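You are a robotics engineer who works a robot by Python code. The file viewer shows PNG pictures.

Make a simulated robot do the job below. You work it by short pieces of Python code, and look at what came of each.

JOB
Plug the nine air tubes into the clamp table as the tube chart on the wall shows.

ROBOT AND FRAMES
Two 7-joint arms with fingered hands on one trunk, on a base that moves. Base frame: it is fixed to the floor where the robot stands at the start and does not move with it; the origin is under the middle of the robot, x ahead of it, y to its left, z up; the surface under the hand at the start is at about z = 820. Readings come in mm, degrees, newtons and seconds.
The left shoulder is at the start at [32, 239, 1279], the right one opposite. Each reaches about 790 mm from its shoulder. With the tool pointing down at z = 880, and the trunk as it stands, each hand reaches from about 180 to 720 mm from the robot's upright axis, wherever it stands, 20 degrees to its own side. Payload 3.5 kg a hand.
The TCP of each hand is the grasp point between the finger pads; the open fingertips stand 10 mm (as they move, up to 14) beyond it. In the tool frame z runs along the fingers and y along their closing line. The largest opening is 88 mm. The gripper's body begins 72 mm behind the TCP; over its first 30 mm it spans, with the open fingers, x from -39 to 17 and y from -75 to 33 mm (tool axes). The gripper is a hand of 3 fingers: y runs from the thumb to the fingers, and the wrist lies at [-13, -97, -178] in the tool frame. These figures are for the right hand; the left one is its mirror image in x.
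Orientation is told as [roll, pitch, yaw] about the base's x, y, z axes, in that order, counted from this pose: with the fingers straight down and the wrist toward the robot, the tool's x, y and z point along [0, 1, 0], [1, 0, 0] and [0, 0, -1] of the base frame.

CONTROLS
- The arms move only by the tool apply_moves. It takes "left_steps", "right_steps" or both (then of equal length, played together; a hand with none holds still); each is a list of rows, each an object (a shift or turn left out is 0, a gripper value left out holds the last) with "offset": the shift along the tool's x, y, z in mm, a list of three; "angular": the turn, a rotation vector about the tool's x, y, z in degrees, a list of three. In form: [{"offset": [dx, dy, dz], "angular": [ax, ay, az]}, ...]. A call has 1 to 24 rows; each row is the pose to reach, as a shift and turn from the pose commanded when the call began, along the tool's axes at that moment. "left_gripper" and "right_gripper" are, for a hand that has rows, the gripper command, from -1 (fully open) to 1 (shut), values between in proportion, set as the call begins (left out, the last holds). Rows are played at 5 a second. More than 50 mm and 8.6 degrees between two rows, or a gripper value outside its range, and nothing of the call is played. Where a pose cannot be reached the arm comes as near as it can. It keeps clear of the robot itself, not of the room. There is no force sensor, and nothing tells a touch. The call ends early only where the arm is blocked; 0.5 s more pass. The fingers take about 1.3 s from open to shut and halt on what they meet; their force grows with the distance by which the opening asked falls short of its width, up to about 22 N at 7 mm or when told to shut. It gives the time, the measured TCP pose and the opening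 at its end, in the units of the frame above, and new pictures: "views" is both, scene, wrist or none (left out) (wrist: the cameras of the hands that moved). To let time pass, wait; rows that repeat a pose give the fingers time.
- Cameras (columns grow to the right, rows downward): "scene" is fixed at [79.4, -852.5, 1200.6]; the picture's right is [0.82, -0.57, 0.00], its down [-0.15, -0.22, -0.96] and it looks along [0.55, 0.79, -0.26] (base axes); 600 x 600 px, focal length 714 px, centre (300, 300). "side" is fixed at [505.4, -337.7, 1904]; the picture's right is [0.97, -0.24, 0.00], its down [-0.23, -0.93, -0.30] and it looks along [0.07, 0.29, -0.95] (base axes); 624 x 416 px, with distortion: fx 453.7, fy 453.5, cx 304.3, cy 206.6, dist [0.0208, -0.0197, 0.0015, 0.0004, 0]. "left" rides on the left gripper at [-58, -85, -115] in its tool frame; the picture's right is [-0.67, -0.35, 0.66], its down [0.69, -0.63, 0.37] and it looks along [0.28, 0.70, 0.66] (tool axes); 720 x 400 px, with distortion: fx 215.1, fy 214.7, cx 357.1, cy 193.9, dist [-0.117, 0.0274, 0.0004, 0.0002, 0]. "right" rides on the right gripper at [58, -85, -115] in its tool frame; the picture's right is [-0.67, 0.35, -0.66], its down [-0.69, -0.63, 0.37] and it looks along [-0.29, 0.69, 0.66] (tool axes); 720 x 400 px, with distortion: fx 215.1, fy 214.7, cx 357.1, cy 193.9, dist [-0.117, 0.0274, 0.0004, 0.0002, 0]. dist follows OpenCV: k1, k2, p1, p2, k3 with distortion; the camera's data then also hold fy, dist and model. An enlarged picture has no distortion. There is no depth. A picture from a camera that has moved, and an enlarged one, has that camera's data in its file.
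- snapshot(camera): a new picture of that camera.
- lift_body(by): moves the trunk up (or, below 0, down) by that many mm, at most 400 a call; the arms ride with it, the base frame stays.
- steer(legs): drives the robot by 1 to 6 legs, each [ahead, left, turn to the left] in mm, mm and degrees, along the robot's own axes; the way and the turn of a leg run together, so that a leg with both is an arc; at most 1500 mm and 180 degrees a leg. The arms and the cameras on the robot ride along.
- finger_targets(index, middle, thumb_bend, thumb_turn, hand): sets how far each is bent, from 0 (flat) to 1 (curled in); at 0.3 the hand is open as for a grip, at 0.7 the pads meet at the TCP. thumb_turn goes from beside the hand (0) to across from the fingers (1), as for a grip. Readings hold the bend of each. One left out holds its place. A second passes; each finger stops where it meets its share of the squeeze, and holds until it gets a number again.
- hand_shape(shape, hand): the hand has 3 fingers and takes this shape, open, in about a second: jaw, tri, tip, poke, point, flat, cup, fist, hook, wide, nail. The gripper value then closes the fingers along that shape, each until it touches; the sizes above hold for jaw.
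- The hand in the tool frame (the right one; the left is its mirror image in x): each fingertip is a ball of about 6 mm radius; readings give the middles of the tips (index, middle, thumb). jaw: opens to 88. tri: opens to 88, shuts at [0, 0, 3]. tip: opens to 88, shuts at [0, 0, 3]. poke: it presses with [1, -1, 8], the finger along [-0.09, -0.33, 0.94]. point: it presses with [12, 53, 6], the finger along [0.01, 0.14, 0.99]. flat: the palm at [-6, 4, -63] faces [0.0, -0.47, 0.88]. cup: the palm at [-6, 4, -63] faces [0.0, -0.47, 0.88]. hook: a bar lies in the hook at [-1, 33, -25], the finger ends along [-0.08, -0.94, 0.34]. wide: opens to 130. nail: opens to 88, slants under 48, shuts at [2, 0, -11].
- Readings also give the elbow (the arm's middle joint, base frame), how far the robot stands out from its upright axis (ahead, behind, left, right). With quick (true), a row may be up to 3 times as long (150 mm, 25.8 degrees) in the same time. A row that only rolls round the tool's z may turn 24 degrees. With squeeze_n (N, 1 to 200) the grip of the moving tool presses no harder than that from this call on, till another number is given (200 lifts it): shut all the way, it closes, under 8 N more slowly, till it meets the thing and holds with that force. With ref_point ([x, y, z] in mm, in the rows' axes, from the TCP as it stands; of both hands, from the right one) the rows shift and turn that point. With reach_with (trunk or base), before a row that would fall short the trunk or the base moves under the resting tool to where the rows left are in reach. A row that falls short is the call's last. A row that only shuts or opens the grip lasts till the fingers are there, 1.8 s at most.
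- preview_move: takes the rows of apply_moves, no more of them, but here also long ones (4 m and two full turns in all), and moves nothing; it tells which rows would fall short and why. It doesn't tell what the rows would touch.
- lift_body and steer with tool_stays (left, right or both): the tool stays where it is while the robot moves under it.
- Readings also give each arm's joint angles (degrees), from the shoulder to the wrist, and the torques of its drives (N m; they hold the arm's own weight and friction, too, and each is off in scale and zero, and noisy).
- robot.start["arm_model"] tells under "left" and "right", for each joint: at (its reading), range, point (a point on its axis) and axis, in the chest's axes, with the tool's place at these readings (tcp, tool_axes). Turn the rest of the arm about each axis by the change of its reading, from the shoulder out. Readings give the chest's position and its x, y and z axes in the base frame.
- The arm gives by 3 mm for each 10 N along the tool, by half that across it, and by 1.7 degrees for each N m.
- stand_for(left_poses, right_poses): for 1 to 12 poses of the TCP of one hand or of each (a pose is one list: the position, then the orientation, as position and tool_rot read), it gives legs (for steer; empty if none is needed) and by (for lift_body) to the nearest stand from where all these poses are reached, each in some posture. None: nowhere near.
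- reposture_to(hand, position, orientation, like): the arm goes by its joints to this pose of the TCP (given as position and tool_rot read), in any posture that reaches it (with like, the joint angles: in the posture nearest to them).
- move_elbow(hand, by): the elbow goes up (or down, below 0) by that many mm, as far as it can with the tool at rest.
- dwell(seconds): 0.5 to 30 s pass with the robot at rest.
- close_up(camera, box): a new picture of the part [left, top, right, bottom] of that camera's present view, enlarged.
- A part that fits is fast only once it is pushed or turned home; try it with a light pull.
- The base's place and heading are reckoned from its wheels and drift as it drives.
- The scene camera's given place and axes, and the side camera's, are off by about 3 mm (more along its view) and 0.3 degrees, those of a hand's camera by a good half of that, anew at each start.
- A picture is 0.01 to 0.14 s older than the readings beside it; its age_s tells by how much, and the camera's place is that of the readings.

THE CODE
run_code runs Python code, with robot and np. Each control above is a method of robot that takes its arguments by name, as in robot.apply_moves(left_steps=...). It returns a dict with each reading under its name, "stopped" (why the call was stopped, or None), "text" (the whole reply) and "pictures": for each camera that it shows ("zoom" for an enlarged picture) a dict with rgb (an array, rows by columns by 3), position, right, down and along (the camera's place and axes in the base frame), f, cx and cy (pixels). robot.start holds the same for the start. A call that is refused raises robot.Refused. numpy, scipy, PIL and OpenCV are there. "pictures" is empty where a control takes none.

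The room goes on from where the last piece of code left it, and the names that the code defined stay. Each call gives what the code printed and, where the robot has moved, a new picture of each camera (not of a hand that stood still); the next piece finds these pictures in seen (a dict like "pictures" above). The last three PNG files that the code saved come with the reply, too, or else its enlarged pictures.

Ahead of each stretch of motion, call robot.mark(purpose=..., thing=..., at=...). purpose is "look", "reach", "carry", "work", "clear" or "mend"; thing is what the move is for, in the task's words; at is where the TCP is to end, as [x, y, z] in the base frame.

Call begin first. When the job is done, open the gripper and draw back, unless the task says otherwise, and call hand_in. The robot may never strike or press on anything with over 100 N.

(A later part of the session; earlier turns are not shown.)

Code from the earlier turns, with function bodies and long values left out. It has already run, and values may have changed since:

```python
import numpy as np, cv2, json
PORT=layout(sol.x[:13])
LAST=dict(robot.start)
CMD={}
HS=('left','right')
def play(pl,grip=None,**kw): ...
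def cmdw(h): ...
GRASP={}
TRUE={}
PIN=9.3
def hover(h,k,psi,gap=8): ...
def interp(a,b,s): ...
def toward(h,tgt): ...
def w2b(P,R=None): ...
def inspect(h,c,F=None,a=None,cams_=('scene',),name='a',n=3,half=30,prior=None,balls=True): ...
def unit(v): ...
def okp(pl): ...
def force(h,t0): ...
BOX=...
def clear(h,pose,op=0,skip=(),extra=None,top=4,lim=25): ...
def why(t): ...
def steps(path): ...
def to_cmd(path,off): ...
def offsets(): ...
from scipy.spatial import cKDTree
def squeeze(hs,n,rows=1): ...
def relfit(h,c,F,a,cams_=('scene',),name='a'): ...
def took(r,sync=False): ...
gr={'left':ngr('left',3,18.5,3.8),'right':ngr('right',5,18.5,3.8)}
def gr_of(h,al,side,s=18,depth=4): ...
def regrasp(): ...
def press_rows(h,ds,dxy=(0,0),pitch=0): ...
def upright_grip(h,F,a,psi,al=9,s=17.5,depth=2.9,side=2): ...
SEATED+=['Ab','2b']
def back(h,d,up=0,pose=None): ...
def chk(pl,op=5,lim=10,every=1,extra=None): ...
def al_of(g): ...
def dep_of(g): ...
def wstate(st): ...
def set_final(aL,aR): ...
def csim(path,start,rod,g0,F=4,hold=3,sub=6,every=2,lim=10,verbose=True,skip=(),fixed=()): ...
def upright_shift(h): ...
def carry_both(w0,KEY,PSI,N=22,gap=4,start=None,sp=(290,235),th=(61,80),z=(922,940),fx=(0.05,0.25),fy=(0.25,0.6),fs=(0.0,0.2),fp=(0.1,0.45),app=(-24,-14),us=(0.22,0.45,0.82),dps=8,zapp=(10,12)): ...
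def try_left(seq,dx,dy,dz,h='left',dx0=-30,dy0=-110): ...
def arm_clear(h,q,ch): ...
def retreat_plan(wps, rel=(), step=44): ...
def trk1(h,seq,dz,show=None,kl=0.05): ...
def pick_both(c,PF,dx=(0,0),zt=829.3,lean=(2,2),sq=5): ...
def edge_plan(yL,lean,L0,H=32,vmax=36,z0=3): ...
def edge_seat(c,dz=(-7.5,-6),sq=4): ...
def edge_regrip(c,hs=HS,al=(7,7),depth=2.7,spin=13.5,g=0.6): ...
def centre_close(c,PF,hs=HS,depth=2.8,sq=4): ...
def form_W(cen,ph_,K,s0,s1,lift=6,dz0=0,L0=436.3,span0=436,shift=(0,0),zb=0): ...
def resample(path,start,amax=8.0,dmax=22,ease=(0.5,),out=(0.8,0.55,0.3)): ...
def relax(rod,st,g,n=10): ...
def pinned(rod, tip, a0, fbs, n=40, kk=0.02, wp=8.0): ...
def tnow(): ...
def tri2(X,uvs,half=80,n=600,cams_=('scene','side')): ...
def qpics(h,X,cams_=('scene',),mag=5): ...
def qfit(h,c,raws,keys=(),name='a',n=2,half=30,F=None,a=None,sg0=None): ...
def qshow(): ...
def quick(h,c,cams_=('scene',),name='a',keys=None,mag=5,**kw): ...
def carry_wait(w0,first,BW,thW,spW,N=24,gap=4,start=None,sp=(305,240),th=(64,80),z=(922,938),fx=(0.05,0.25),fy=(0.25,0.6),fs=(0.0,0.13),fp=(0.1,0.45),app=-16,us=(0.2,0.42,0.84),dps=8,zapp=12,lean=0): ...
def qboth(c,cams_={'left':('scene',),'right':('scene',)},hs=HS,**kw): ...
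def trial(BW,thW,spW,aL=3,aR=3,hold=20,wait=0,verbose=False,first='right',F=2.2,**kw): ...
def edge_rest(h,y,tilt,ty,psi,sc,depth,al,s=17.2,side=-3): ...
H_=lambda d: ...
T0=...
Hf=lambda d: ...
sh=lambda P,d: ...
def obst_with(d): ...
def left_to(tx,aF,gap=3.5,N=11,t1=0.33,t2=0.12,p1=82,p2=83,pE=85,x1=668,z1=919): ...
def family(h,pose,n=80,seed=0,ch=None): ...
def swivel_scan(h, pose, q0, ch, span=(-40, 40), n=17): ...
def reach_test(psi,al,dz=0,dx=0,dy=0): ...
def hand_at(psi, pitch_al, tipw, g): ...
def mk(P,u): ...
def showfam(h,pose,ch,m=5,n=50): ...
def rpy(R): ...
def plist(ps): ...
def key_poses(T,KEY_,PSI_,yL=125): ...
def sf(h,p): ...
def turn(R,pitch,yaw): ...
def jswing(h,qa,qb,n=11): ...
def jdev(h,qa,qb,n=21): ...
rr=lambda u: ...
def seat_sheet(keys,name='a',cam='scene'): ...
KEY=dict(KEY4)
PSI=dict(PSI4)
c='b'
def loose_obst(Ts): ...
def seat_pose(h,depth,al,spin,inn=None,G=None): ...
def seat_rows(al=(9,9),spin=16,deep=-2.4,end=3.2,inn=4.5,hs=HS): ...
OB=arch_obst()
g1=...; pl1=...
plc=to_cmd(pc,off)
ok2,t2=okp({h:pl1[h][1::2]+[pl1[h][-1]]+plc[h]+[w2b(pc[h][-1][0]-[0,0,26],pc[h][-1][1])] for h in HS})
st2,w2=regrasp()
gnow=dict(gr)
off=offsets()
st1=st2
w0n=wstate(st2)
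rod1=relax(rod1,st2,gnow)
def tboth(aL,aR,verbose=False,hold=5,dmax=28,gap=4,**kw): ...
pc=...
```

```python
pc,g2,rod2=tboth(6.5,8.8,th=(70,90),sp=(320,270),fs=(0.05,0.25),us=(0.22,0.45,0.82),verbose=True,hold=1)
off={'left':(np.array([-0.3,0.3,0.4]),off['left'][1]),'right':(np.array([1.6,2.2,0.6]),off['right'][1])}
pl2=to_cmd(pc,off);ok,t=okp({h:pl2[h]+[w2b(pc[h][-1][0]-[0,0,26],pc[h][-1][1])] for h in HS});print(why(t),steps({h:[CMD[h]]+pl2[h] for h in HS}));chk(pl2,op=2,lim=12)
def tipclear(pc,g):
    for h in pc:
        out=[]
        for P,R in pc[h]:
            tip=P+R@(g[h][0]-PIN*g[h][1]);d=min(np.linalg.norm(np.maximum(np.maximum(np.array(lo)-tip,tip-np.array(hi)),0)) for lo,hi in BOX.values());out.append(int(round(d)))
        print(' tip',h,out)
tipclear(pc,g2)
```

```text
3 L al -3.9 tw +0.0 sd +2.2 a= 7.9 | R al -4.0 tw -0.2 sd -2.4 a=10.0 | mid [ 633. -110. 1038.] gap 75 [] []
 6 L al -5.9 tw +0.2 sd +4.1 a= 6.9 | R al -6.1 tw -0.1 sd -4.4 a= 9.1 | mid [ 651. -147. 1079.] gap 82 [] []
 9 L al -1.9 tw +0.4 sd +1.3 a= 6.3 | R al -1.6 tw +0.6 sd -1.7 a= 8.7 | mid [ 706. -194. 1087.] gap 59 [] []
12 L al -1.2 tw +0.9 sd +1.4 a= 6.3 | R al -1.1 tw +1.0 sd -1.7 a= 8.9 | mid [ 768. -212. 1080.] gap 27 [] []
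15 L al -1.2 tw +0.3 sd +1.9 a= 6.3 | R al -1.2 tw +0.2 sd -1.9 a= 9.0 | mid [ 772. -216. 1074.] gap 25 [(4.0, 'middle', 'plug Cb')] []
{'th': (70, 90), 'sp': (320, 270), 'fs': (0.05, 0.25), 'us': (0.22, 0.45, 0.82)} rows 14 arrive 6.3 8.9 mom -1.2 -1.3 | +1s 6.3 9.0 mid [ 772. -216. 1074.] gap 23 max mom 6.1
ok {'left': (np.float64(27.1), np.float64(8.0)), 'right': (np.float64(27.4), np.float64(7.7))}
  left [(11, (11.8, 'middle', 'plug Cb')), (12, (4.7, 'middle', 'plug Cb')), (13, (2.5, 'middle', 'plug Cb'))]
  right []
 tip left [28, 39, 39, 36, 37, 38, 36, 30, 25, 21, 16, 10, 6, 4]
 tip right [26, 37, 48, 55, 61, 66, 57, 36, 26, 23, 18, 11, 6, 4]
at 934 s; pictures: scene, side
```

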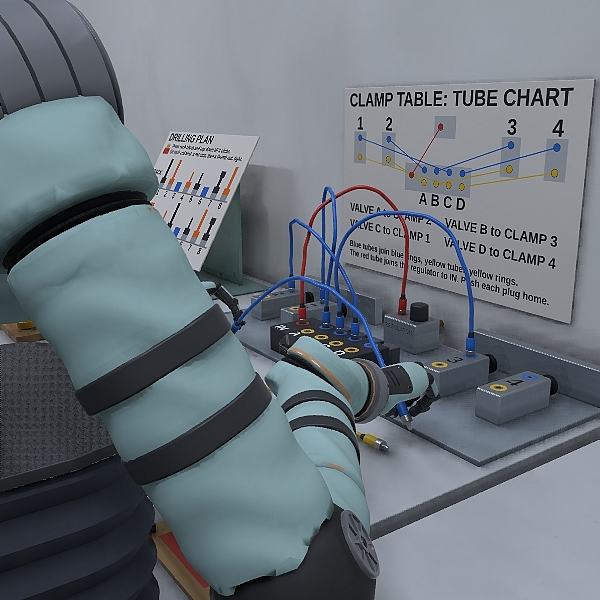

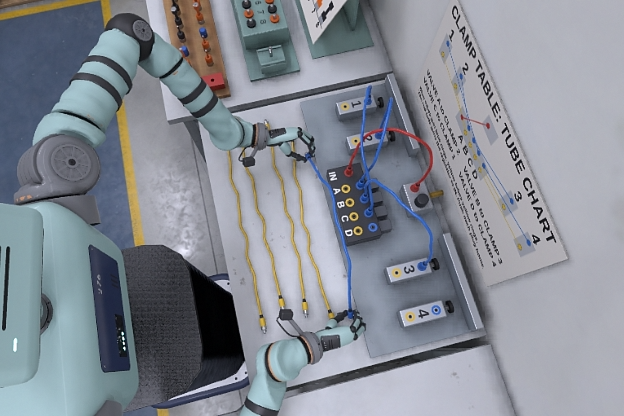

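```python
PSI={'left':84,'right':42}
pc,g2,rod2=tboth(6.8,8.8,th=(70,90),sp=(320,270),fs=(0.05,0.25),us=(0.22,0.45,0.82),hold=1)
pl2=to_cmd(pc,off);ok,t=okp({h:pl2[h]+[w2b(pc[h][-1][0]-[0,0,26],pc[h][-1][1])] for h in HS});print(why(t),steps({h:[CMD[h]]+pl2[h] for h in HS}));chk(pl2,op=1,lim=10)
if ok:
    robot.mark(purpose='carry',thing='the blue tube to valve D and clamp 4',at=[float(v) for v in pl2['right'][-1][0]])
    for h in HS: GRASP[h]=(g2[h][0]-[0,0,0.5],g2[h][1])
    play(pl2,squeeze_n=4)
    Q=qboth(c,{'left':('scene','side'),'right':('scene','side')});qshow()
```

```text
{'th': (70, 90), 'sp': (320, 270), 'fs': (0.05, 0.25), 'us': (0.22, 0.45, 0.82)} rows 14 arrive 6.4 9.0 mom -1.1 -1.3 | +1s 6.4 9.0 mid [ 772. -216. 1074.] gap 23 max mom 6.0
ok {'left': (np.float64(26.8), np.float64(8.0)), 'right': (np.float64(27.4), np.float64(7.9))}
  left [(12, (7.0, 'middle', 'plug Cb')), (13, (4.6, 'middle', 'plug Cb'))]
  right []
  left score 66/83 rings 0 {'left': 29, 'scene': 22, 'side': 32} off [-0.1  0.   0.1 -0.  -0.1 -0.1] sd [0.2  0.22 0.25 0.14 0.14]
    s 17.2 yz [-0.9  1.7] alpha 8.8 side 4.2 | tip [ 0.34 -0.06  3.96] tilt [-1.7  0.6] open 10.8 t 937.5
  right score 63/80 rings 0 {'right': 28, 'scene': 19, 'side': 33} off [-0.2 -0.5 -0.   0.   0.   0. ] sd [0.21 0.16 0.23 0.11 0.15]
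    s 18.0 yz [0.2 2.4] alpha 11.0 side 2.4 | tip [1.32 1.09 4.59] tilt [-1.9 -1.5] open 9.1 t 937.5
at 938 s; pictures: scene, right, left, side, a.png, b.png
```

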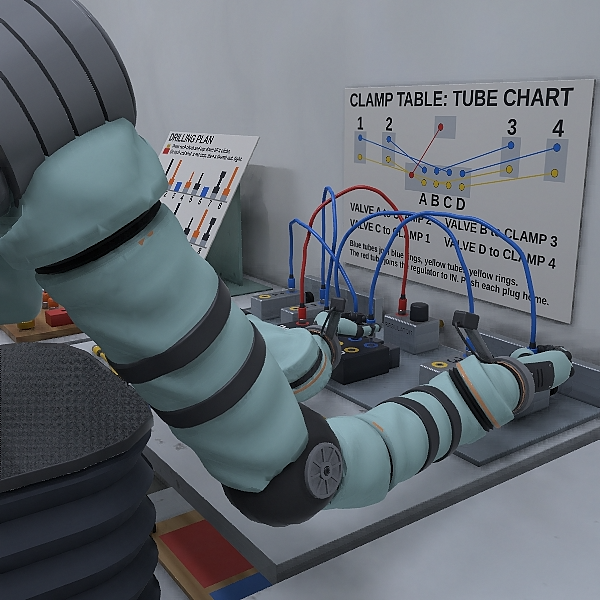

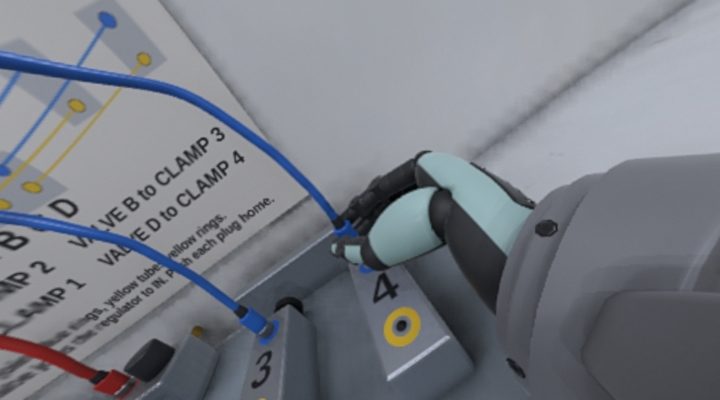

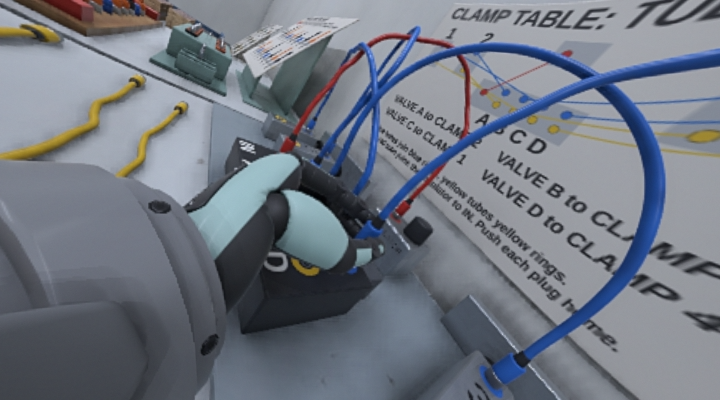

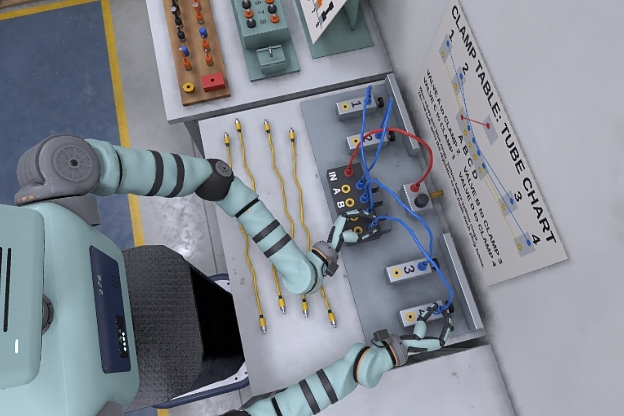

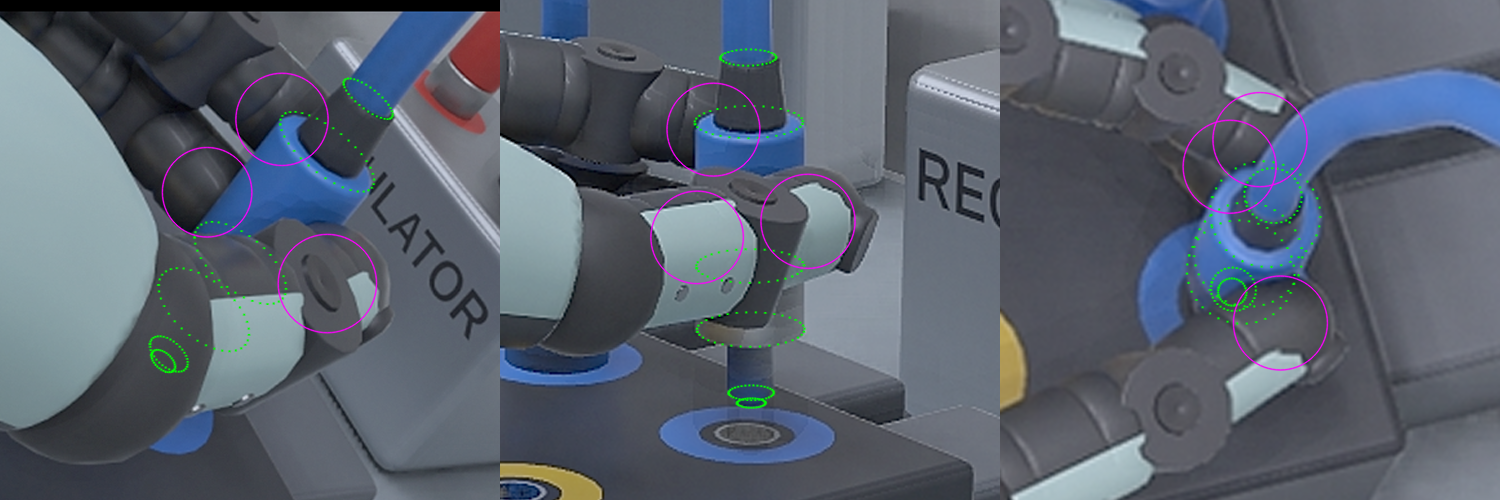

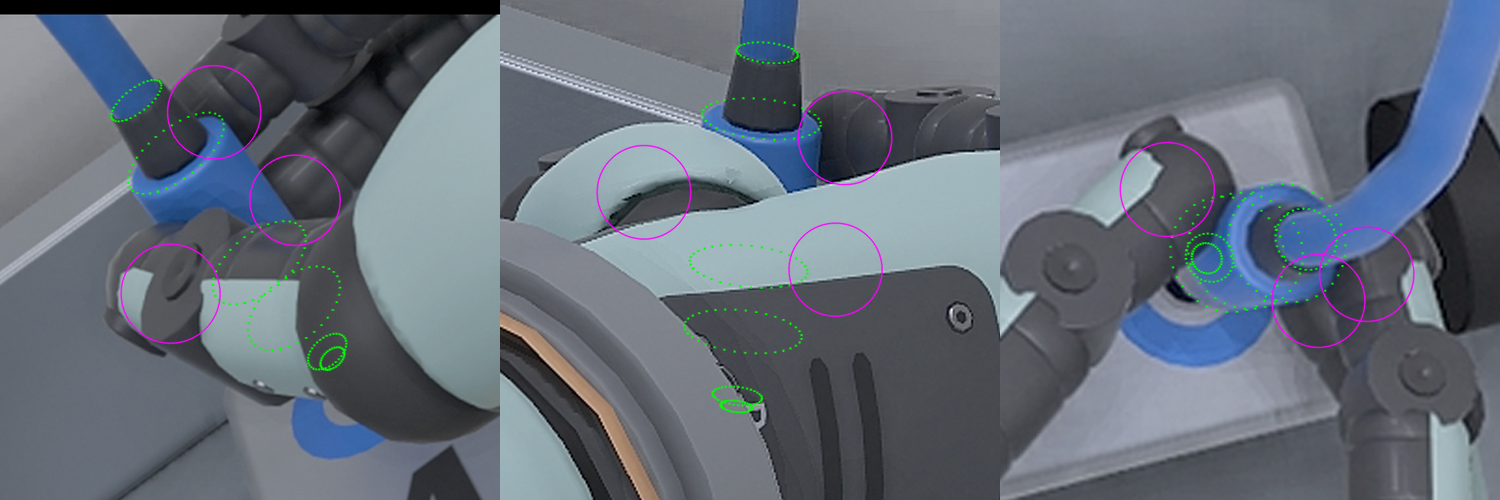

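```python
def engage2(hs,lead=0.2,deep=4.6,sq=4):
    rows={}
    for h in hs:
        tg=toward(h,hover(h,KEY[h],PSI[h],1.8));P=tg[0]-lead*unit(tg[1][:,2]*[1,1,0]);rows[h]=[w2b(P-[0,0,d],tg[1]) for d in (0,1.0,1.8+deep*0.55,1.8+deep)]
        T0[h]=np.array(LAST[h+'_joint torques'])
    robot.mark(purpose='work',thing='plug into '+' and '.join(NAME(KEY[h]) for h in hs),at=[float(v) for v in rows[hs[-1]][-1][0]])
    print(steps({h:[CMD[h]]+rows[h] for h in hs}));play(rows,squeeze_n=sq)
def NAME(k): return 'the %s ring of %s %s'%({'b':'blue','y':'yellow'}[k[1]],'clamp' if k[0].isdigit() else 'valve',k[0])
engage2(HS)
Q=qboth(c,{'left':('scene','side'),'right':('scene','side')});qshow();print([force(h,T0[h]) for h in HS],[upright_shift(h) for h in HS])
```

```text
{'left': (np.float64(3.3), np.float64(1.8)), 'right': (np.float64(3.3), np.float64(2.5))}
  left score 62/78 rings 0 {'left': 30, 'scene': 22, 'side': 26} off [ 0.3 -0.   0.1  0.  -0.1 -0. ] sd [0.21 0.23 0.25 0.17 0.18]
    s 15.5 yz [-0.7  2.2] alpha 10.7 side 4.6 | tip [ 0.55  0.48 -2.06] tilt [-2.1  0.6] open 9.9 t 938.8
  right score 65/76 rings 0 {'right': 29, 'scene': 19, 'side': 28} off [-0.1 -0.  -0.1  0.   0.1  0. ] sd [0.22 0.16 0.23 0.11 0.16]
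    s 16.4 yz [-0.1  2. ] alpha 12.1 side 4.1 | tip [ 0.09  0.01 -1.84] tilt [ 0.4 -2. ] open 9.0 t 938.8
[array([ 1.4, -0.8, -4.3]), array([ 5.8,  1.4, -4.4])] [array([ 0.37, -0.74]), array([-0.25,  0.88])]
at 939 s; pictures: scene, right, left, side, a.png, b.png
```

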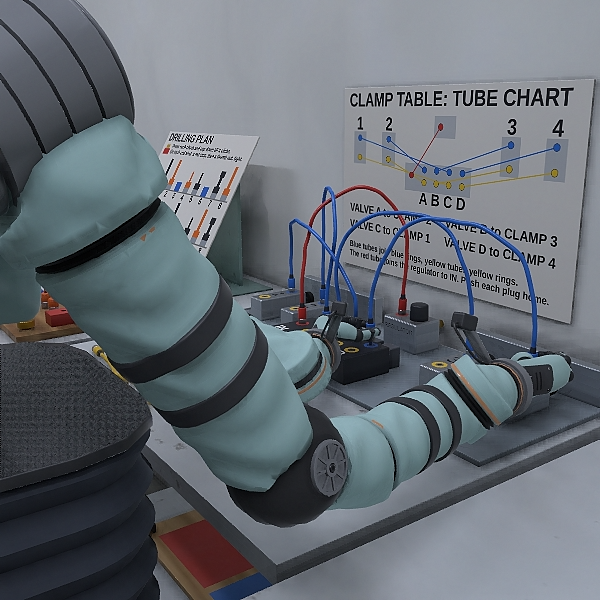

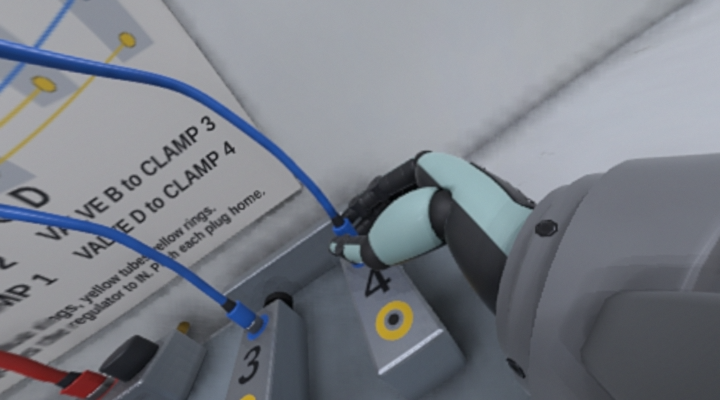

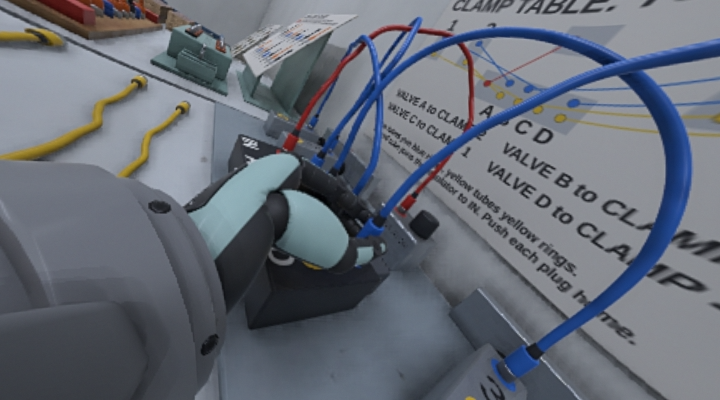

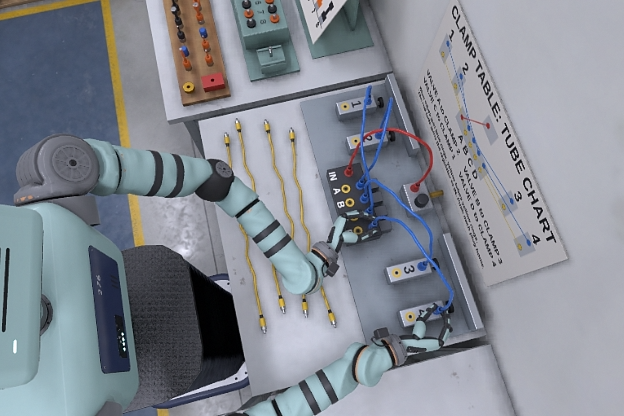

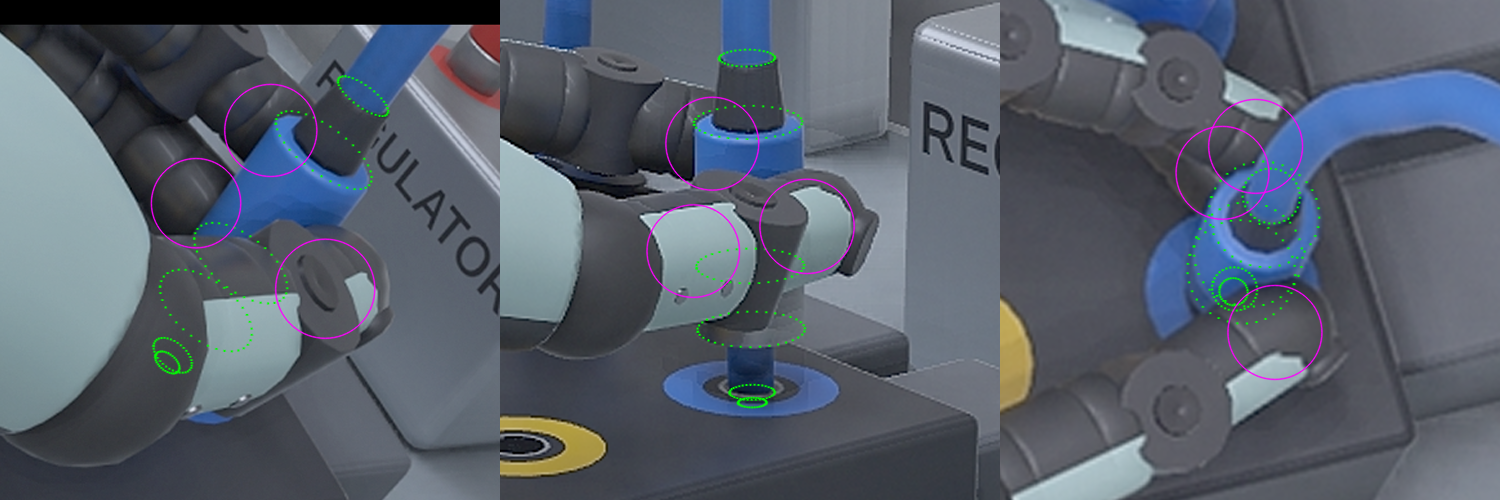

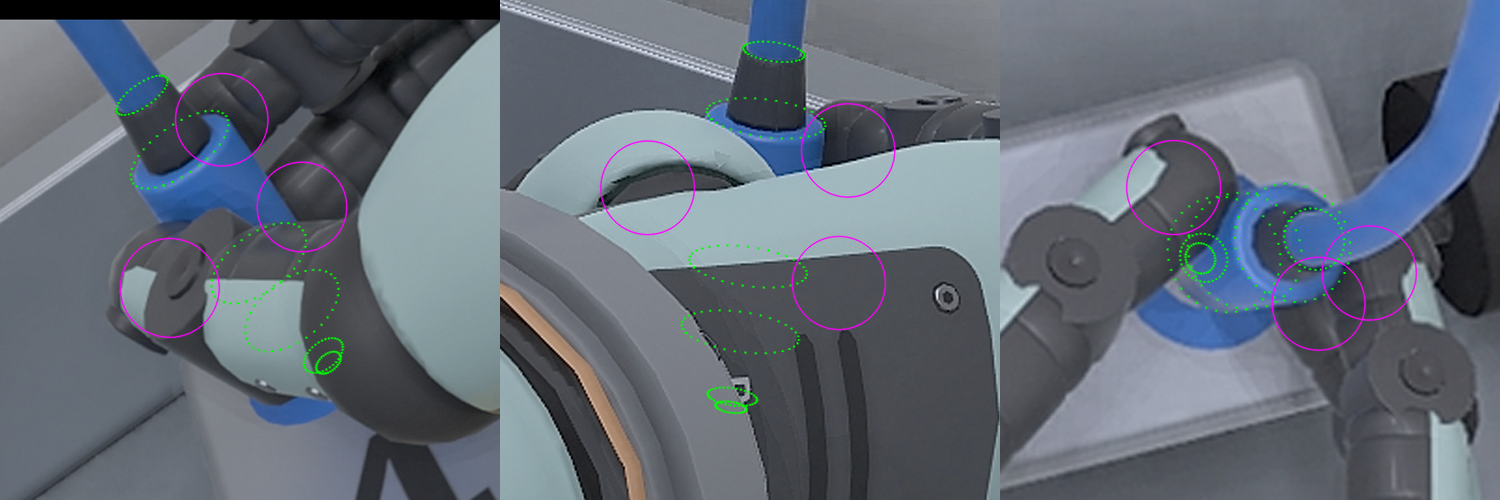

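```python
rows={'left':press_rows('left',[4,8.5,12.5,15.5,17],dxy=(0.9,-0.5)),'right':press_rows('right',[4,8.5,12.5,15.5,17],dxy=(0.1,0.9))};ok,t=okp(rows);print(why(t))
if ok:
    robot.mark(purpose='work',thing='push the plugs home in valve D and clamp 4',at=[float(v) for v in rows['right'][-1][0]])
    squeeze(HS,19);play(rows)
    for h in HS: GRASP[h]=(GRASP[h][0]+3*GRASP[h][1],GRASP[h][1])
    Q=qboth(c,{'left':('scene','side'),'right':('scene','side')});qshow()
    for h in HS: print(force(h,T0[h]),Q[h]['F']-PORT[KEY[h]])
```

```text
ok
 squeeze 19 left open 8.9 tips [[-3.8, 9.2, 3.3], [11.2, 8.3, 3.5], [-1.0, -9.6, 2.7]] pos [720.4, -108.5, 890.8] [('left_bend', [0.68, 0.68, 0.65, 1.0])] time_s: 939.7
 squeeze 19 right open 8.4 tips [[4.9, 8.6, 3.1], [-9.7, 8.9, 2.4], [1.1, -10.0, 1.8]] pos [803.5, -327.3, 891.6] [('right_bend', [0.68, 0.69, 0.66, 1.0])] time_s: 939.7
  left score 18/44 rings 0 {'left': 10, 'scene': 19, 'side': 15} off [-0.9 -1.4  0.1  0.  -0.   0. ] sd [0.25 0.28 0.28 0.26 0.28]
    s 6.2 yz [-4.  -5.1] alpha 8.6 side 2.3 | tip [-6.79 -1.18 -1.63] tilt [-1.  -2.2] open 7.4 t 941.1
  right score 64/74 rings 0 {'right': 29, 'scene': 20, 'side': 25} off [-0.5 -0.8 -0.1  0.1  0.   0. ] sd [0.23 0.16 0.23 0.1  0.19]
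    s 13.6 yz [0.6 1.9] alpha 11.9 side 2.9 | tip [ 0.44  0.48 -9.39] tilt [-1.1 -1. ] open 7.0 t 941.1
[ -1.9  -3.5 -23. ] [-6.96 -1.54  7.67]
[  3.3   3.2 -17.6] [ 0.26  0.31 -0.09]
at 941 s; pictures: scene, right, left, side, a.png, b.png
```

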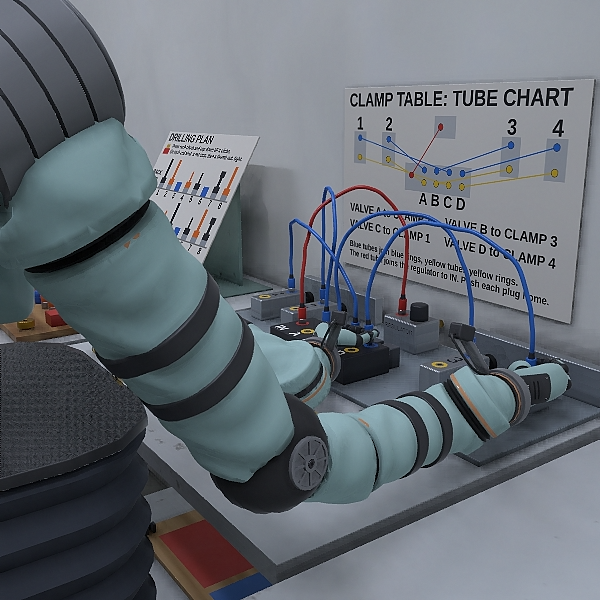

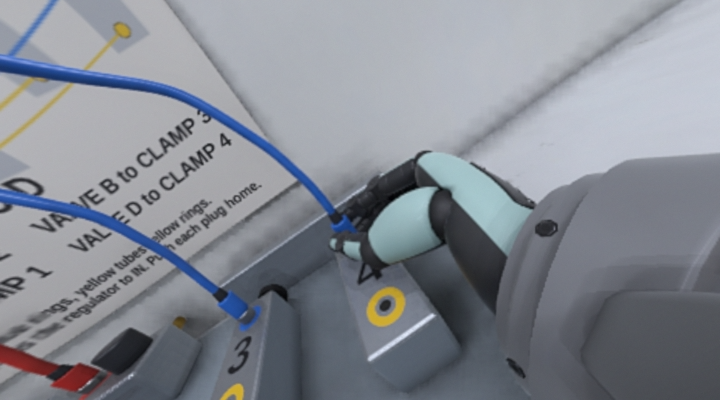

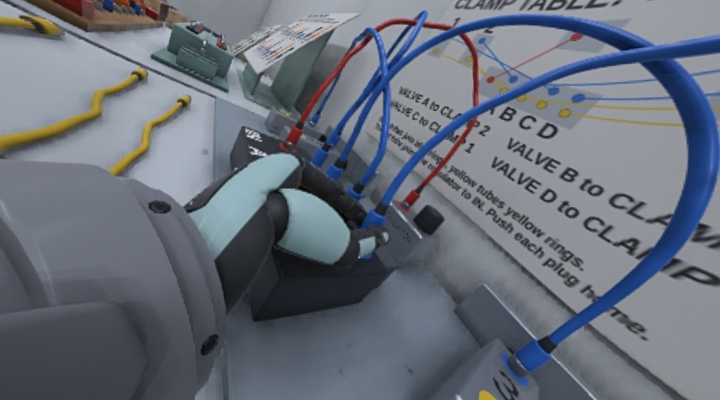

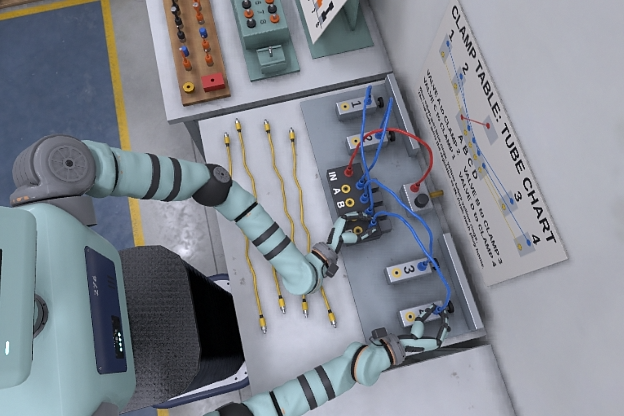

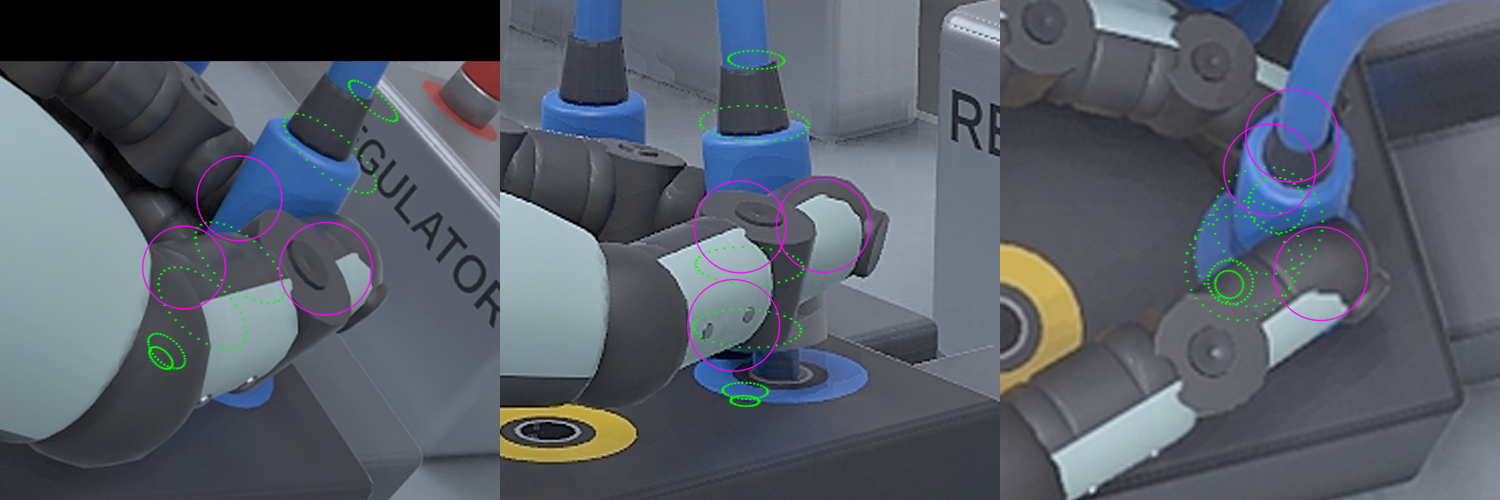

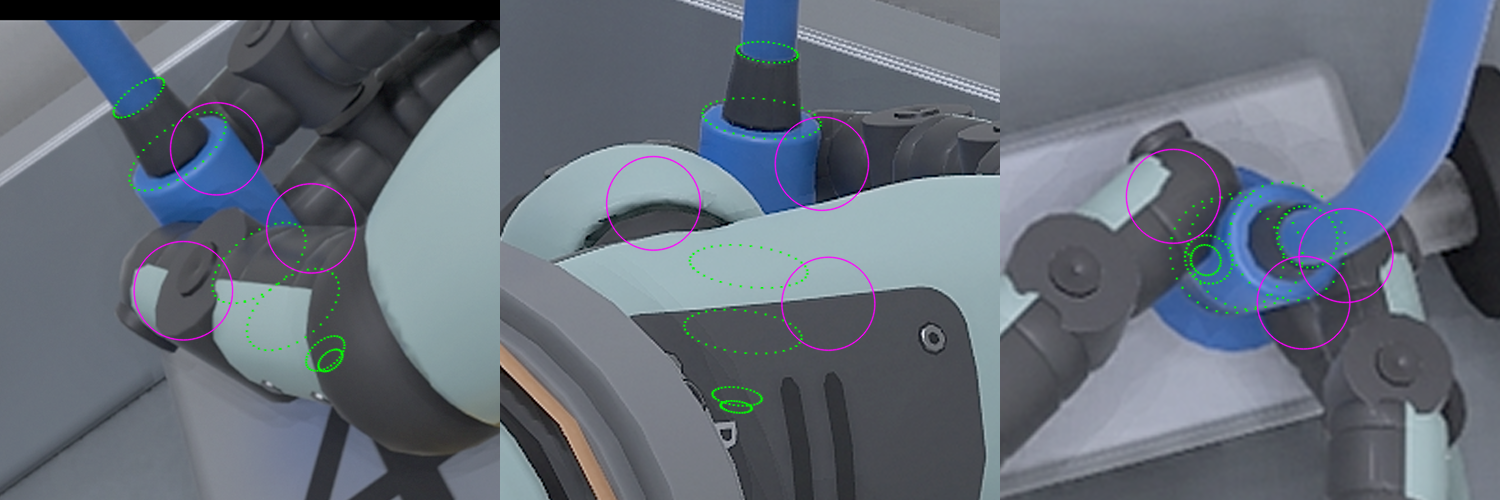

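```python
h='left';best=None
for tx,ty,dz in ((-4,7,4.5),(-7,4,4.5),(-2,10,5)):
    a0=unit(np.array([np.radians(tx),np.radians(ty),1]));F,a=inspect(h,c,PORT['Db']+a0*dz,a0,cams_=('scene','side'),name='a');print('   F-port',(F-PORT['Db']).round(2),'tilt',np.degrees(a[:2]).round(1))
print(LAST['left_fingertips'],offsets()[h][0],TRUE[h][0])
```

```text
pnp left 2 d [ 0.3  -1.29 -0.86 -0.02  0.02 -0.02] rms 0.18
  left score 67/81 {'left': 28, 'scene': 23, 'side': 30} off [ 0.15  0.12  0.08  0.01 -0.09 -0.06] sd [0.24 0.3  0.24 0.31 0.27]
    F [ 724.51 -108.55  871.72] a [-0.03  0.15  0.99] | s at TCP 8.9 yz [0.91 1.95] alpha 10.5 side 12.7
   F-port [-0.05  1.19  4.21] tilt [-1.9  8.4]
  pnp left 2 d [ 0.29 -1.29 -0.86 -0.02  0.02 -0.02] rms 0.18
  left score 67/81 {'left': 28, 'scene': 23, 'side': 30} off [ 0.13  0.17  0.07  0.   -0.08 -0.06] sd [0.24 0.29 0.24 0.29 0.26]
    F [ 724.4  -108.72  871.74] a [-0.03  0.15  0.99] | s at TCP 8.9 yz [0.75 1.88] alpha 10.3 side 13.0
   F-port [-0.17  1.02  4.24] tilt [-1.7  8.7]
  pnp left 2 d [ 0.29 -1.29 -0.86 -0.02  0.02 -0.02] rms 0.19
  left score 67/83 {'left': 29, 'scene': 23, 'side': 31} off [ 0.15  0.16  0.05  0.   -0.06 -0.05] sd [0.24 0.29 0.24 0.29 0.27]
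    F [ 724.24 -108.77  871.67] a [-0.02  0.16  0.99] | s at TCP 9.0 yz [0.75 1.8 ] alpha 9.8 side 13.3
   F-port [-0.32  0.98  4.17] tilt [-1.2  8.9]
[[-1.6, 9.6, 2.7], [10.5, 7.9, 3.2], [-8.3, -8.4, 0.9]] [ 1.11 -1.04 -7.64] [ 722.2  -107.95  880.73]
at 941 s; pictures: a.png
```

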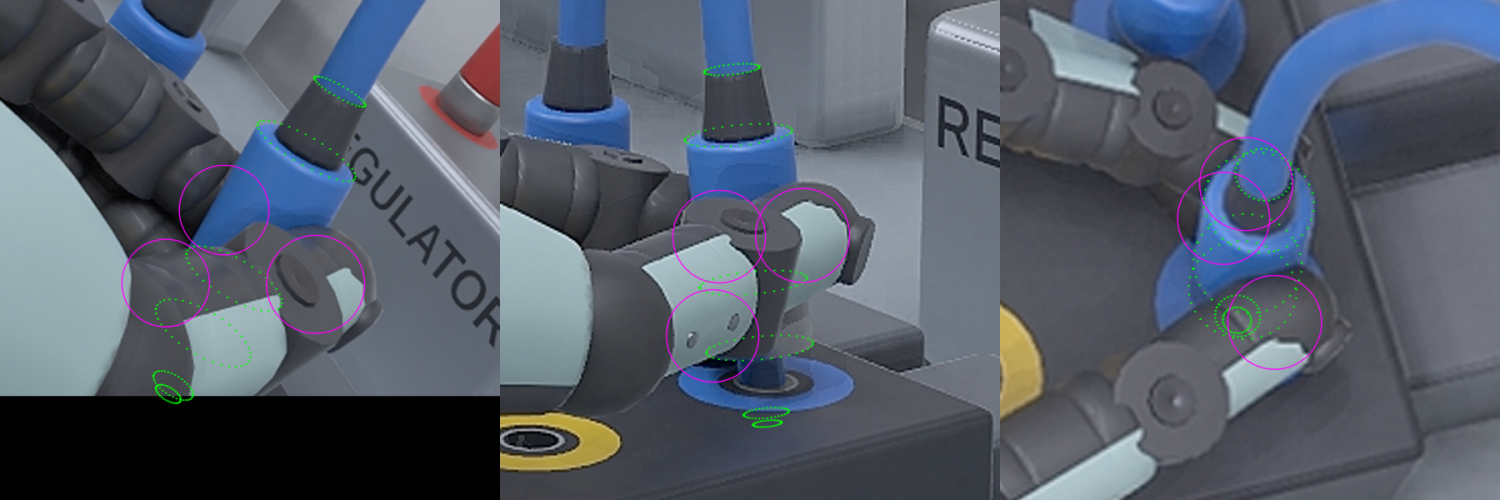

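```python
h='left';P,R=cmdw(h);Pt,Rt=TRUE[h];oL=np.array([-0.3,0.2,0.3])
a_up=unit(a*[0.35,0.35,1]);F_up=PORT['Db']+a_up*4.2
tg=upright_grip(h,F_up,a_up,PSI[h],al=9,s=18.2,depth=3.0,side=0.5);tg=(tg[0]+oL,tg[1]);un=(np.r_[P[:2],Pt[2]+0.5],R)
rows={'left':[w2b(*un),w2b(*interp(un,tg,0.35)),w2b(*interp(un,tg,0.82)),w2b(*tg)],'right':press_rows('right',[-7,-13,-17,-18.5])}
print(why(okp(rows)[1]),(tg[0]-P).round(1),clear(h,(tg[0]-oL,tg[1]),op=2.5,top=2,lim=8))
robot.mark(purpose='mend',thing='regrip the plug in valve D; light pull on the plug in clamp 4',at=[float(v) for v in tg[0]])
play(rows,grip={'left':0.6})
F,a,d=relfit(h,c,F,a,cams_=('scene','side'),name='a');print('F-port',F-PORT['Db'],'tilt',np.degrees(a[:2]),LAST['left_fingertips'])
GRASP['right']=gr_of('right',11,2,19,2.3);Q=qboth(c,{'right':('scene','side')},hs=('right',));qshow();print(force('right',T0['right']),Q['right']['F']-PORT['4b'],offsets()['right'][0])
```

```text
ok [-2.1  1.7 17.7] [(3.6, 'index', 'plug Cb'), (6.0, 'index', 'tube C1b')]
  left score 57/67 s17.5 in tool [0.3 0.7 2.9] a [-0.99 -0.02 -0.16] tcp [ 721.66 -108.85  890.32]
F-port [0.24 0.83 4.57] tilt [-0.75  1.36] [[-0.6, 15.1, 3.8], [10.0, 12.1, 2.0], [-6.2, -13.2, 1.2]]
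  right score 53/61 rings 0 {'right': 27, 'scene': 12, 'side': 22} off [-0.7 -0.2 -0.   0.   0.   0. ] sd [0.35 0.17 0.25 0.12 0.41]
    s 19.2 yz [-1.1  1. ] alpha 12.9 side 0.8 | tip [ 0.58  0.21 -9.19] tilt [-2.2 -0.3] open 7.1 t 942.5
[ 4.9 -1.   8.2] [0.22 0.17 0.1 ] [0.62 1.87 4.7 ]
at 943 s; pictures: scene, right, left, side, a.png, b.png
```

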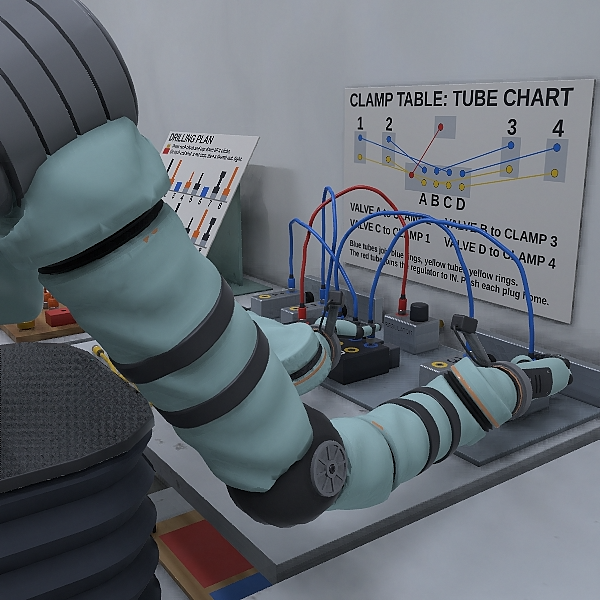

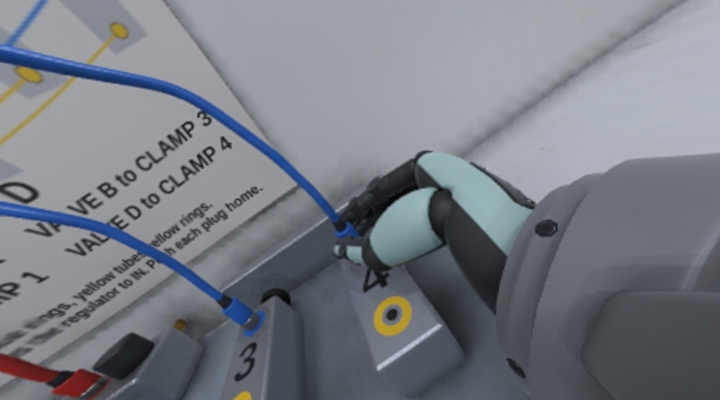

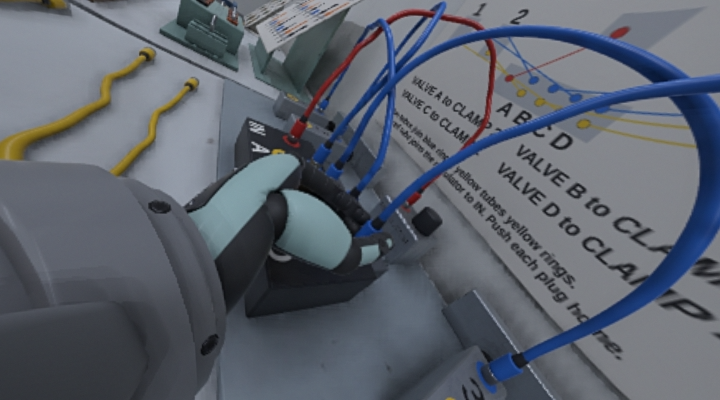

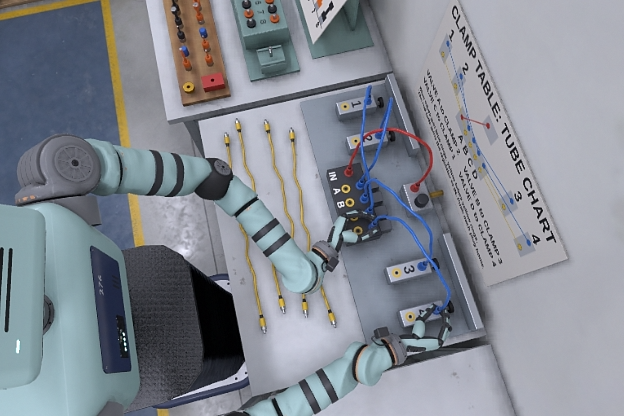

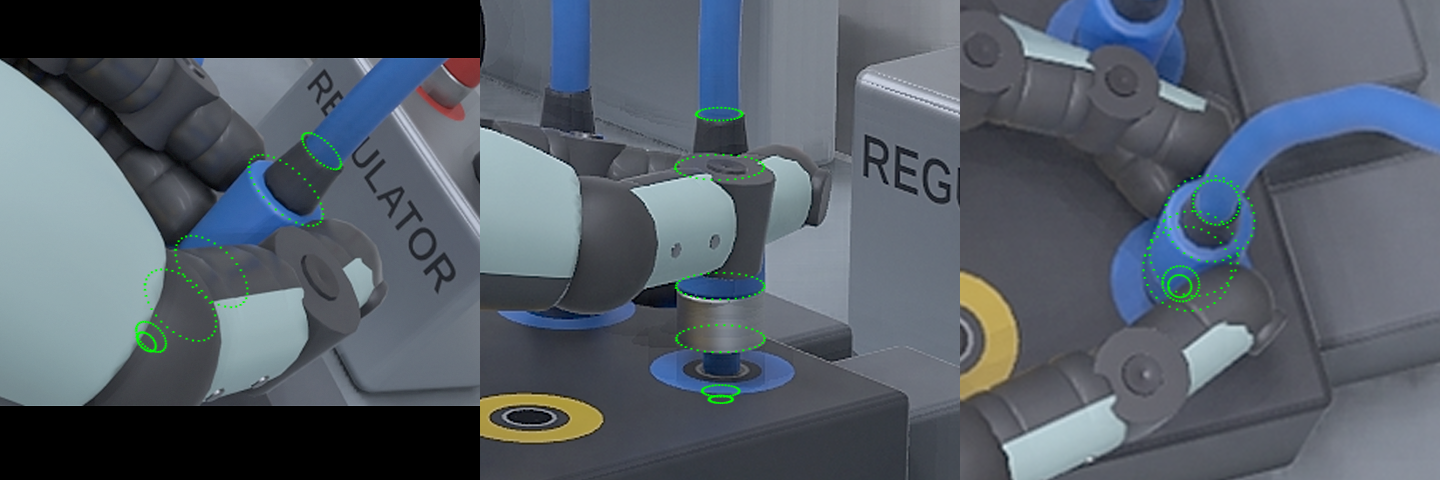

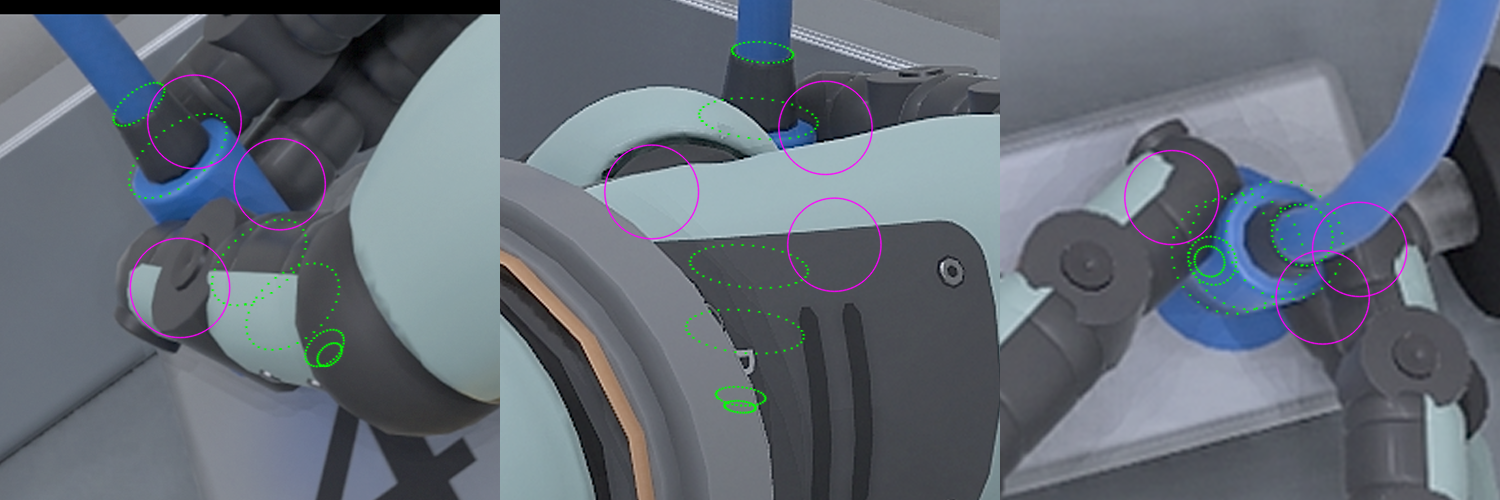

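```python
SEATED.append('4b');print(LAST['left_bend'],LAST['left_fingertips'])
P,R=cmdw('right');r0=(P-[0,0,5.5],R)
rowsR=[r0,back('right',1,0.5,r0),back('right',7,3,r0),back('right',18,8,r0),back('right',28,12,r0),back('right',33,14,r0)]
pl={'right':[w2b(*p) for p in rowsR]};ok,t=okp(pl);print(why(t))
robot.mark(purpose='clear',thing='the plug in clamp 4',at=[float(v) for v in pl['right'][-1][0]])
play(pl,grip={'right':0.57});print(LAST['left_bend'],LAST['left_fingertips'],LAST['left_opening'])
F,a,d=relfit('left',c,F,a,cams_=('scene','side'),name='a');print('F-port',F-PORT['Db'],'tilt',np.degrees(a[:2]))
```

```text
[0.61, 0.66, 0.61, 0.97] [[-0.6, 15.1, 3.8], [10.0, 12.1, 2.0], [-6.2, -13.2, 1.2]]
ok
[0.61, 0.63, 0.62, 0.97] [[-0.6, 15.1, 3.8], [10.0, 14.4, 3.5], [-7.7, -12.6, 0.6]] 17.1
  left score 53/66 s17.5 in tool [0.5 1.1 3.9] a [-0.99 -0.03 -0.17] tcp [ 720.74 -109.19  890.77]
F-port [0.34 0.87 4.68] tilt [-1.08  1.12]
at 945 s; pictures: scene, right, side, a.png
```

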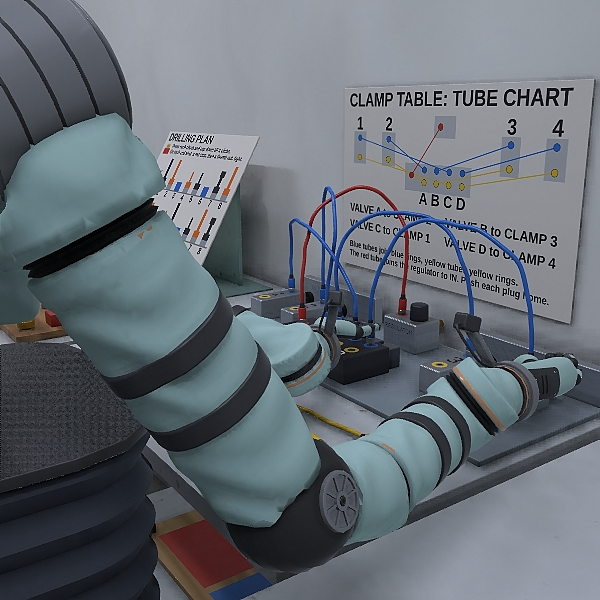

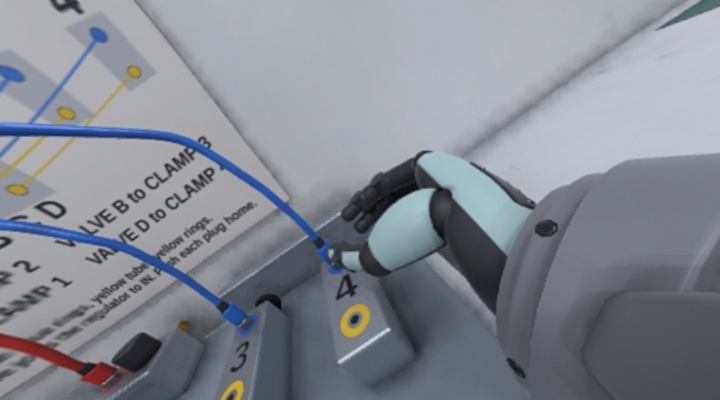

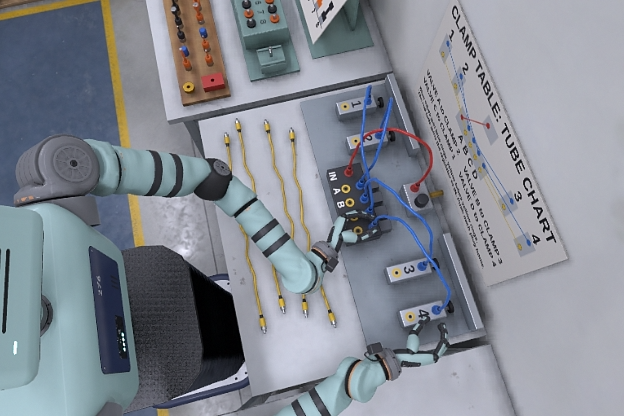

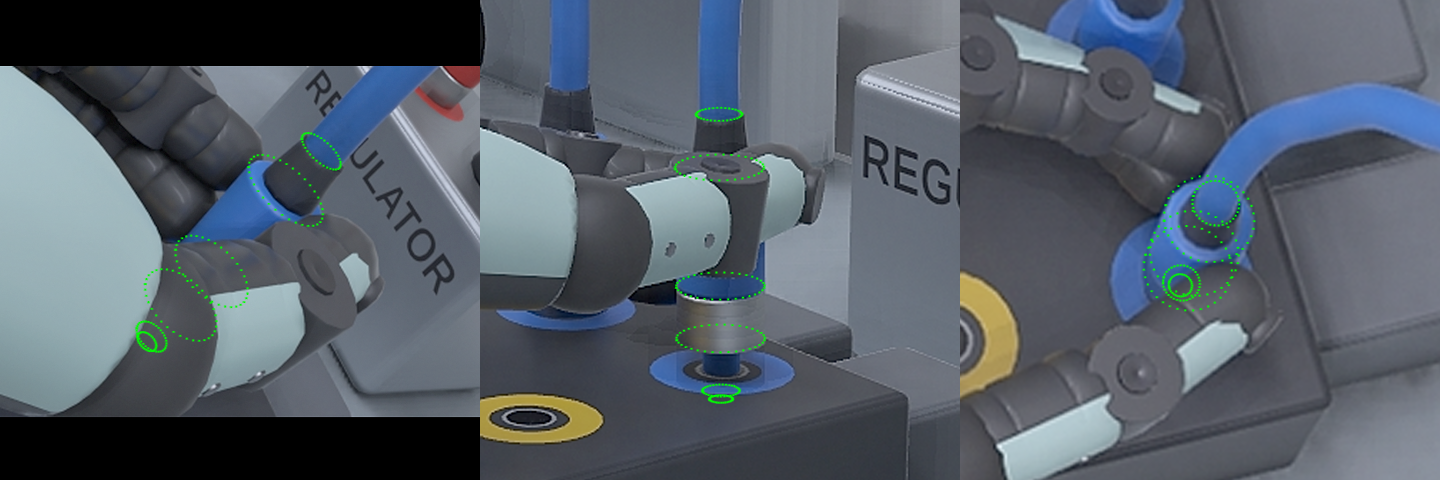

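```python
print(LAST['right_bend'],LAST['right_fingertips'])
robot.mark(purpose='mend',thing='square the left fingers for the plug in valve D',at=[float(v) for v in CMD['left'][0]])
r=took(robot.finger_targets(thumb_turn=1.0,hand='left'));print(LAST['left_bend'],LAST['left_fingertips'],LAST['left_opening'],LAST['left_shape'])
F,a,d=relfit('left',c,F,a,cams_=('scene','side'),name='a');print('F-port',F-PORT['Db'],'tilt',np.degrees(a[:2]))
```

```text
[0.62, 0.61, 0.61, 1.0] [[5.2, 15.1, 3.0], [-8.8, 15.7, 2.9], [0.3, -17.5, 2.6]]
[0.61, 0.64, 0.62, 0.99] [[-0.6, 15.1, 3.8], [9.8, 12.8, 2.1], [-4.5, -12.0, 1.2]] 12.5 fingers
  left score 48/60 s17.5 in tool [0.5 1.  3.7] a [-0.99 -0.01 -0.15] tcp [ 720.75 -109.16  890.59]
F-port [-0.14  0.63  4.52] tilt [-0.17  1.77]
at 946 s; pictures: scene, left, side, a.png
```

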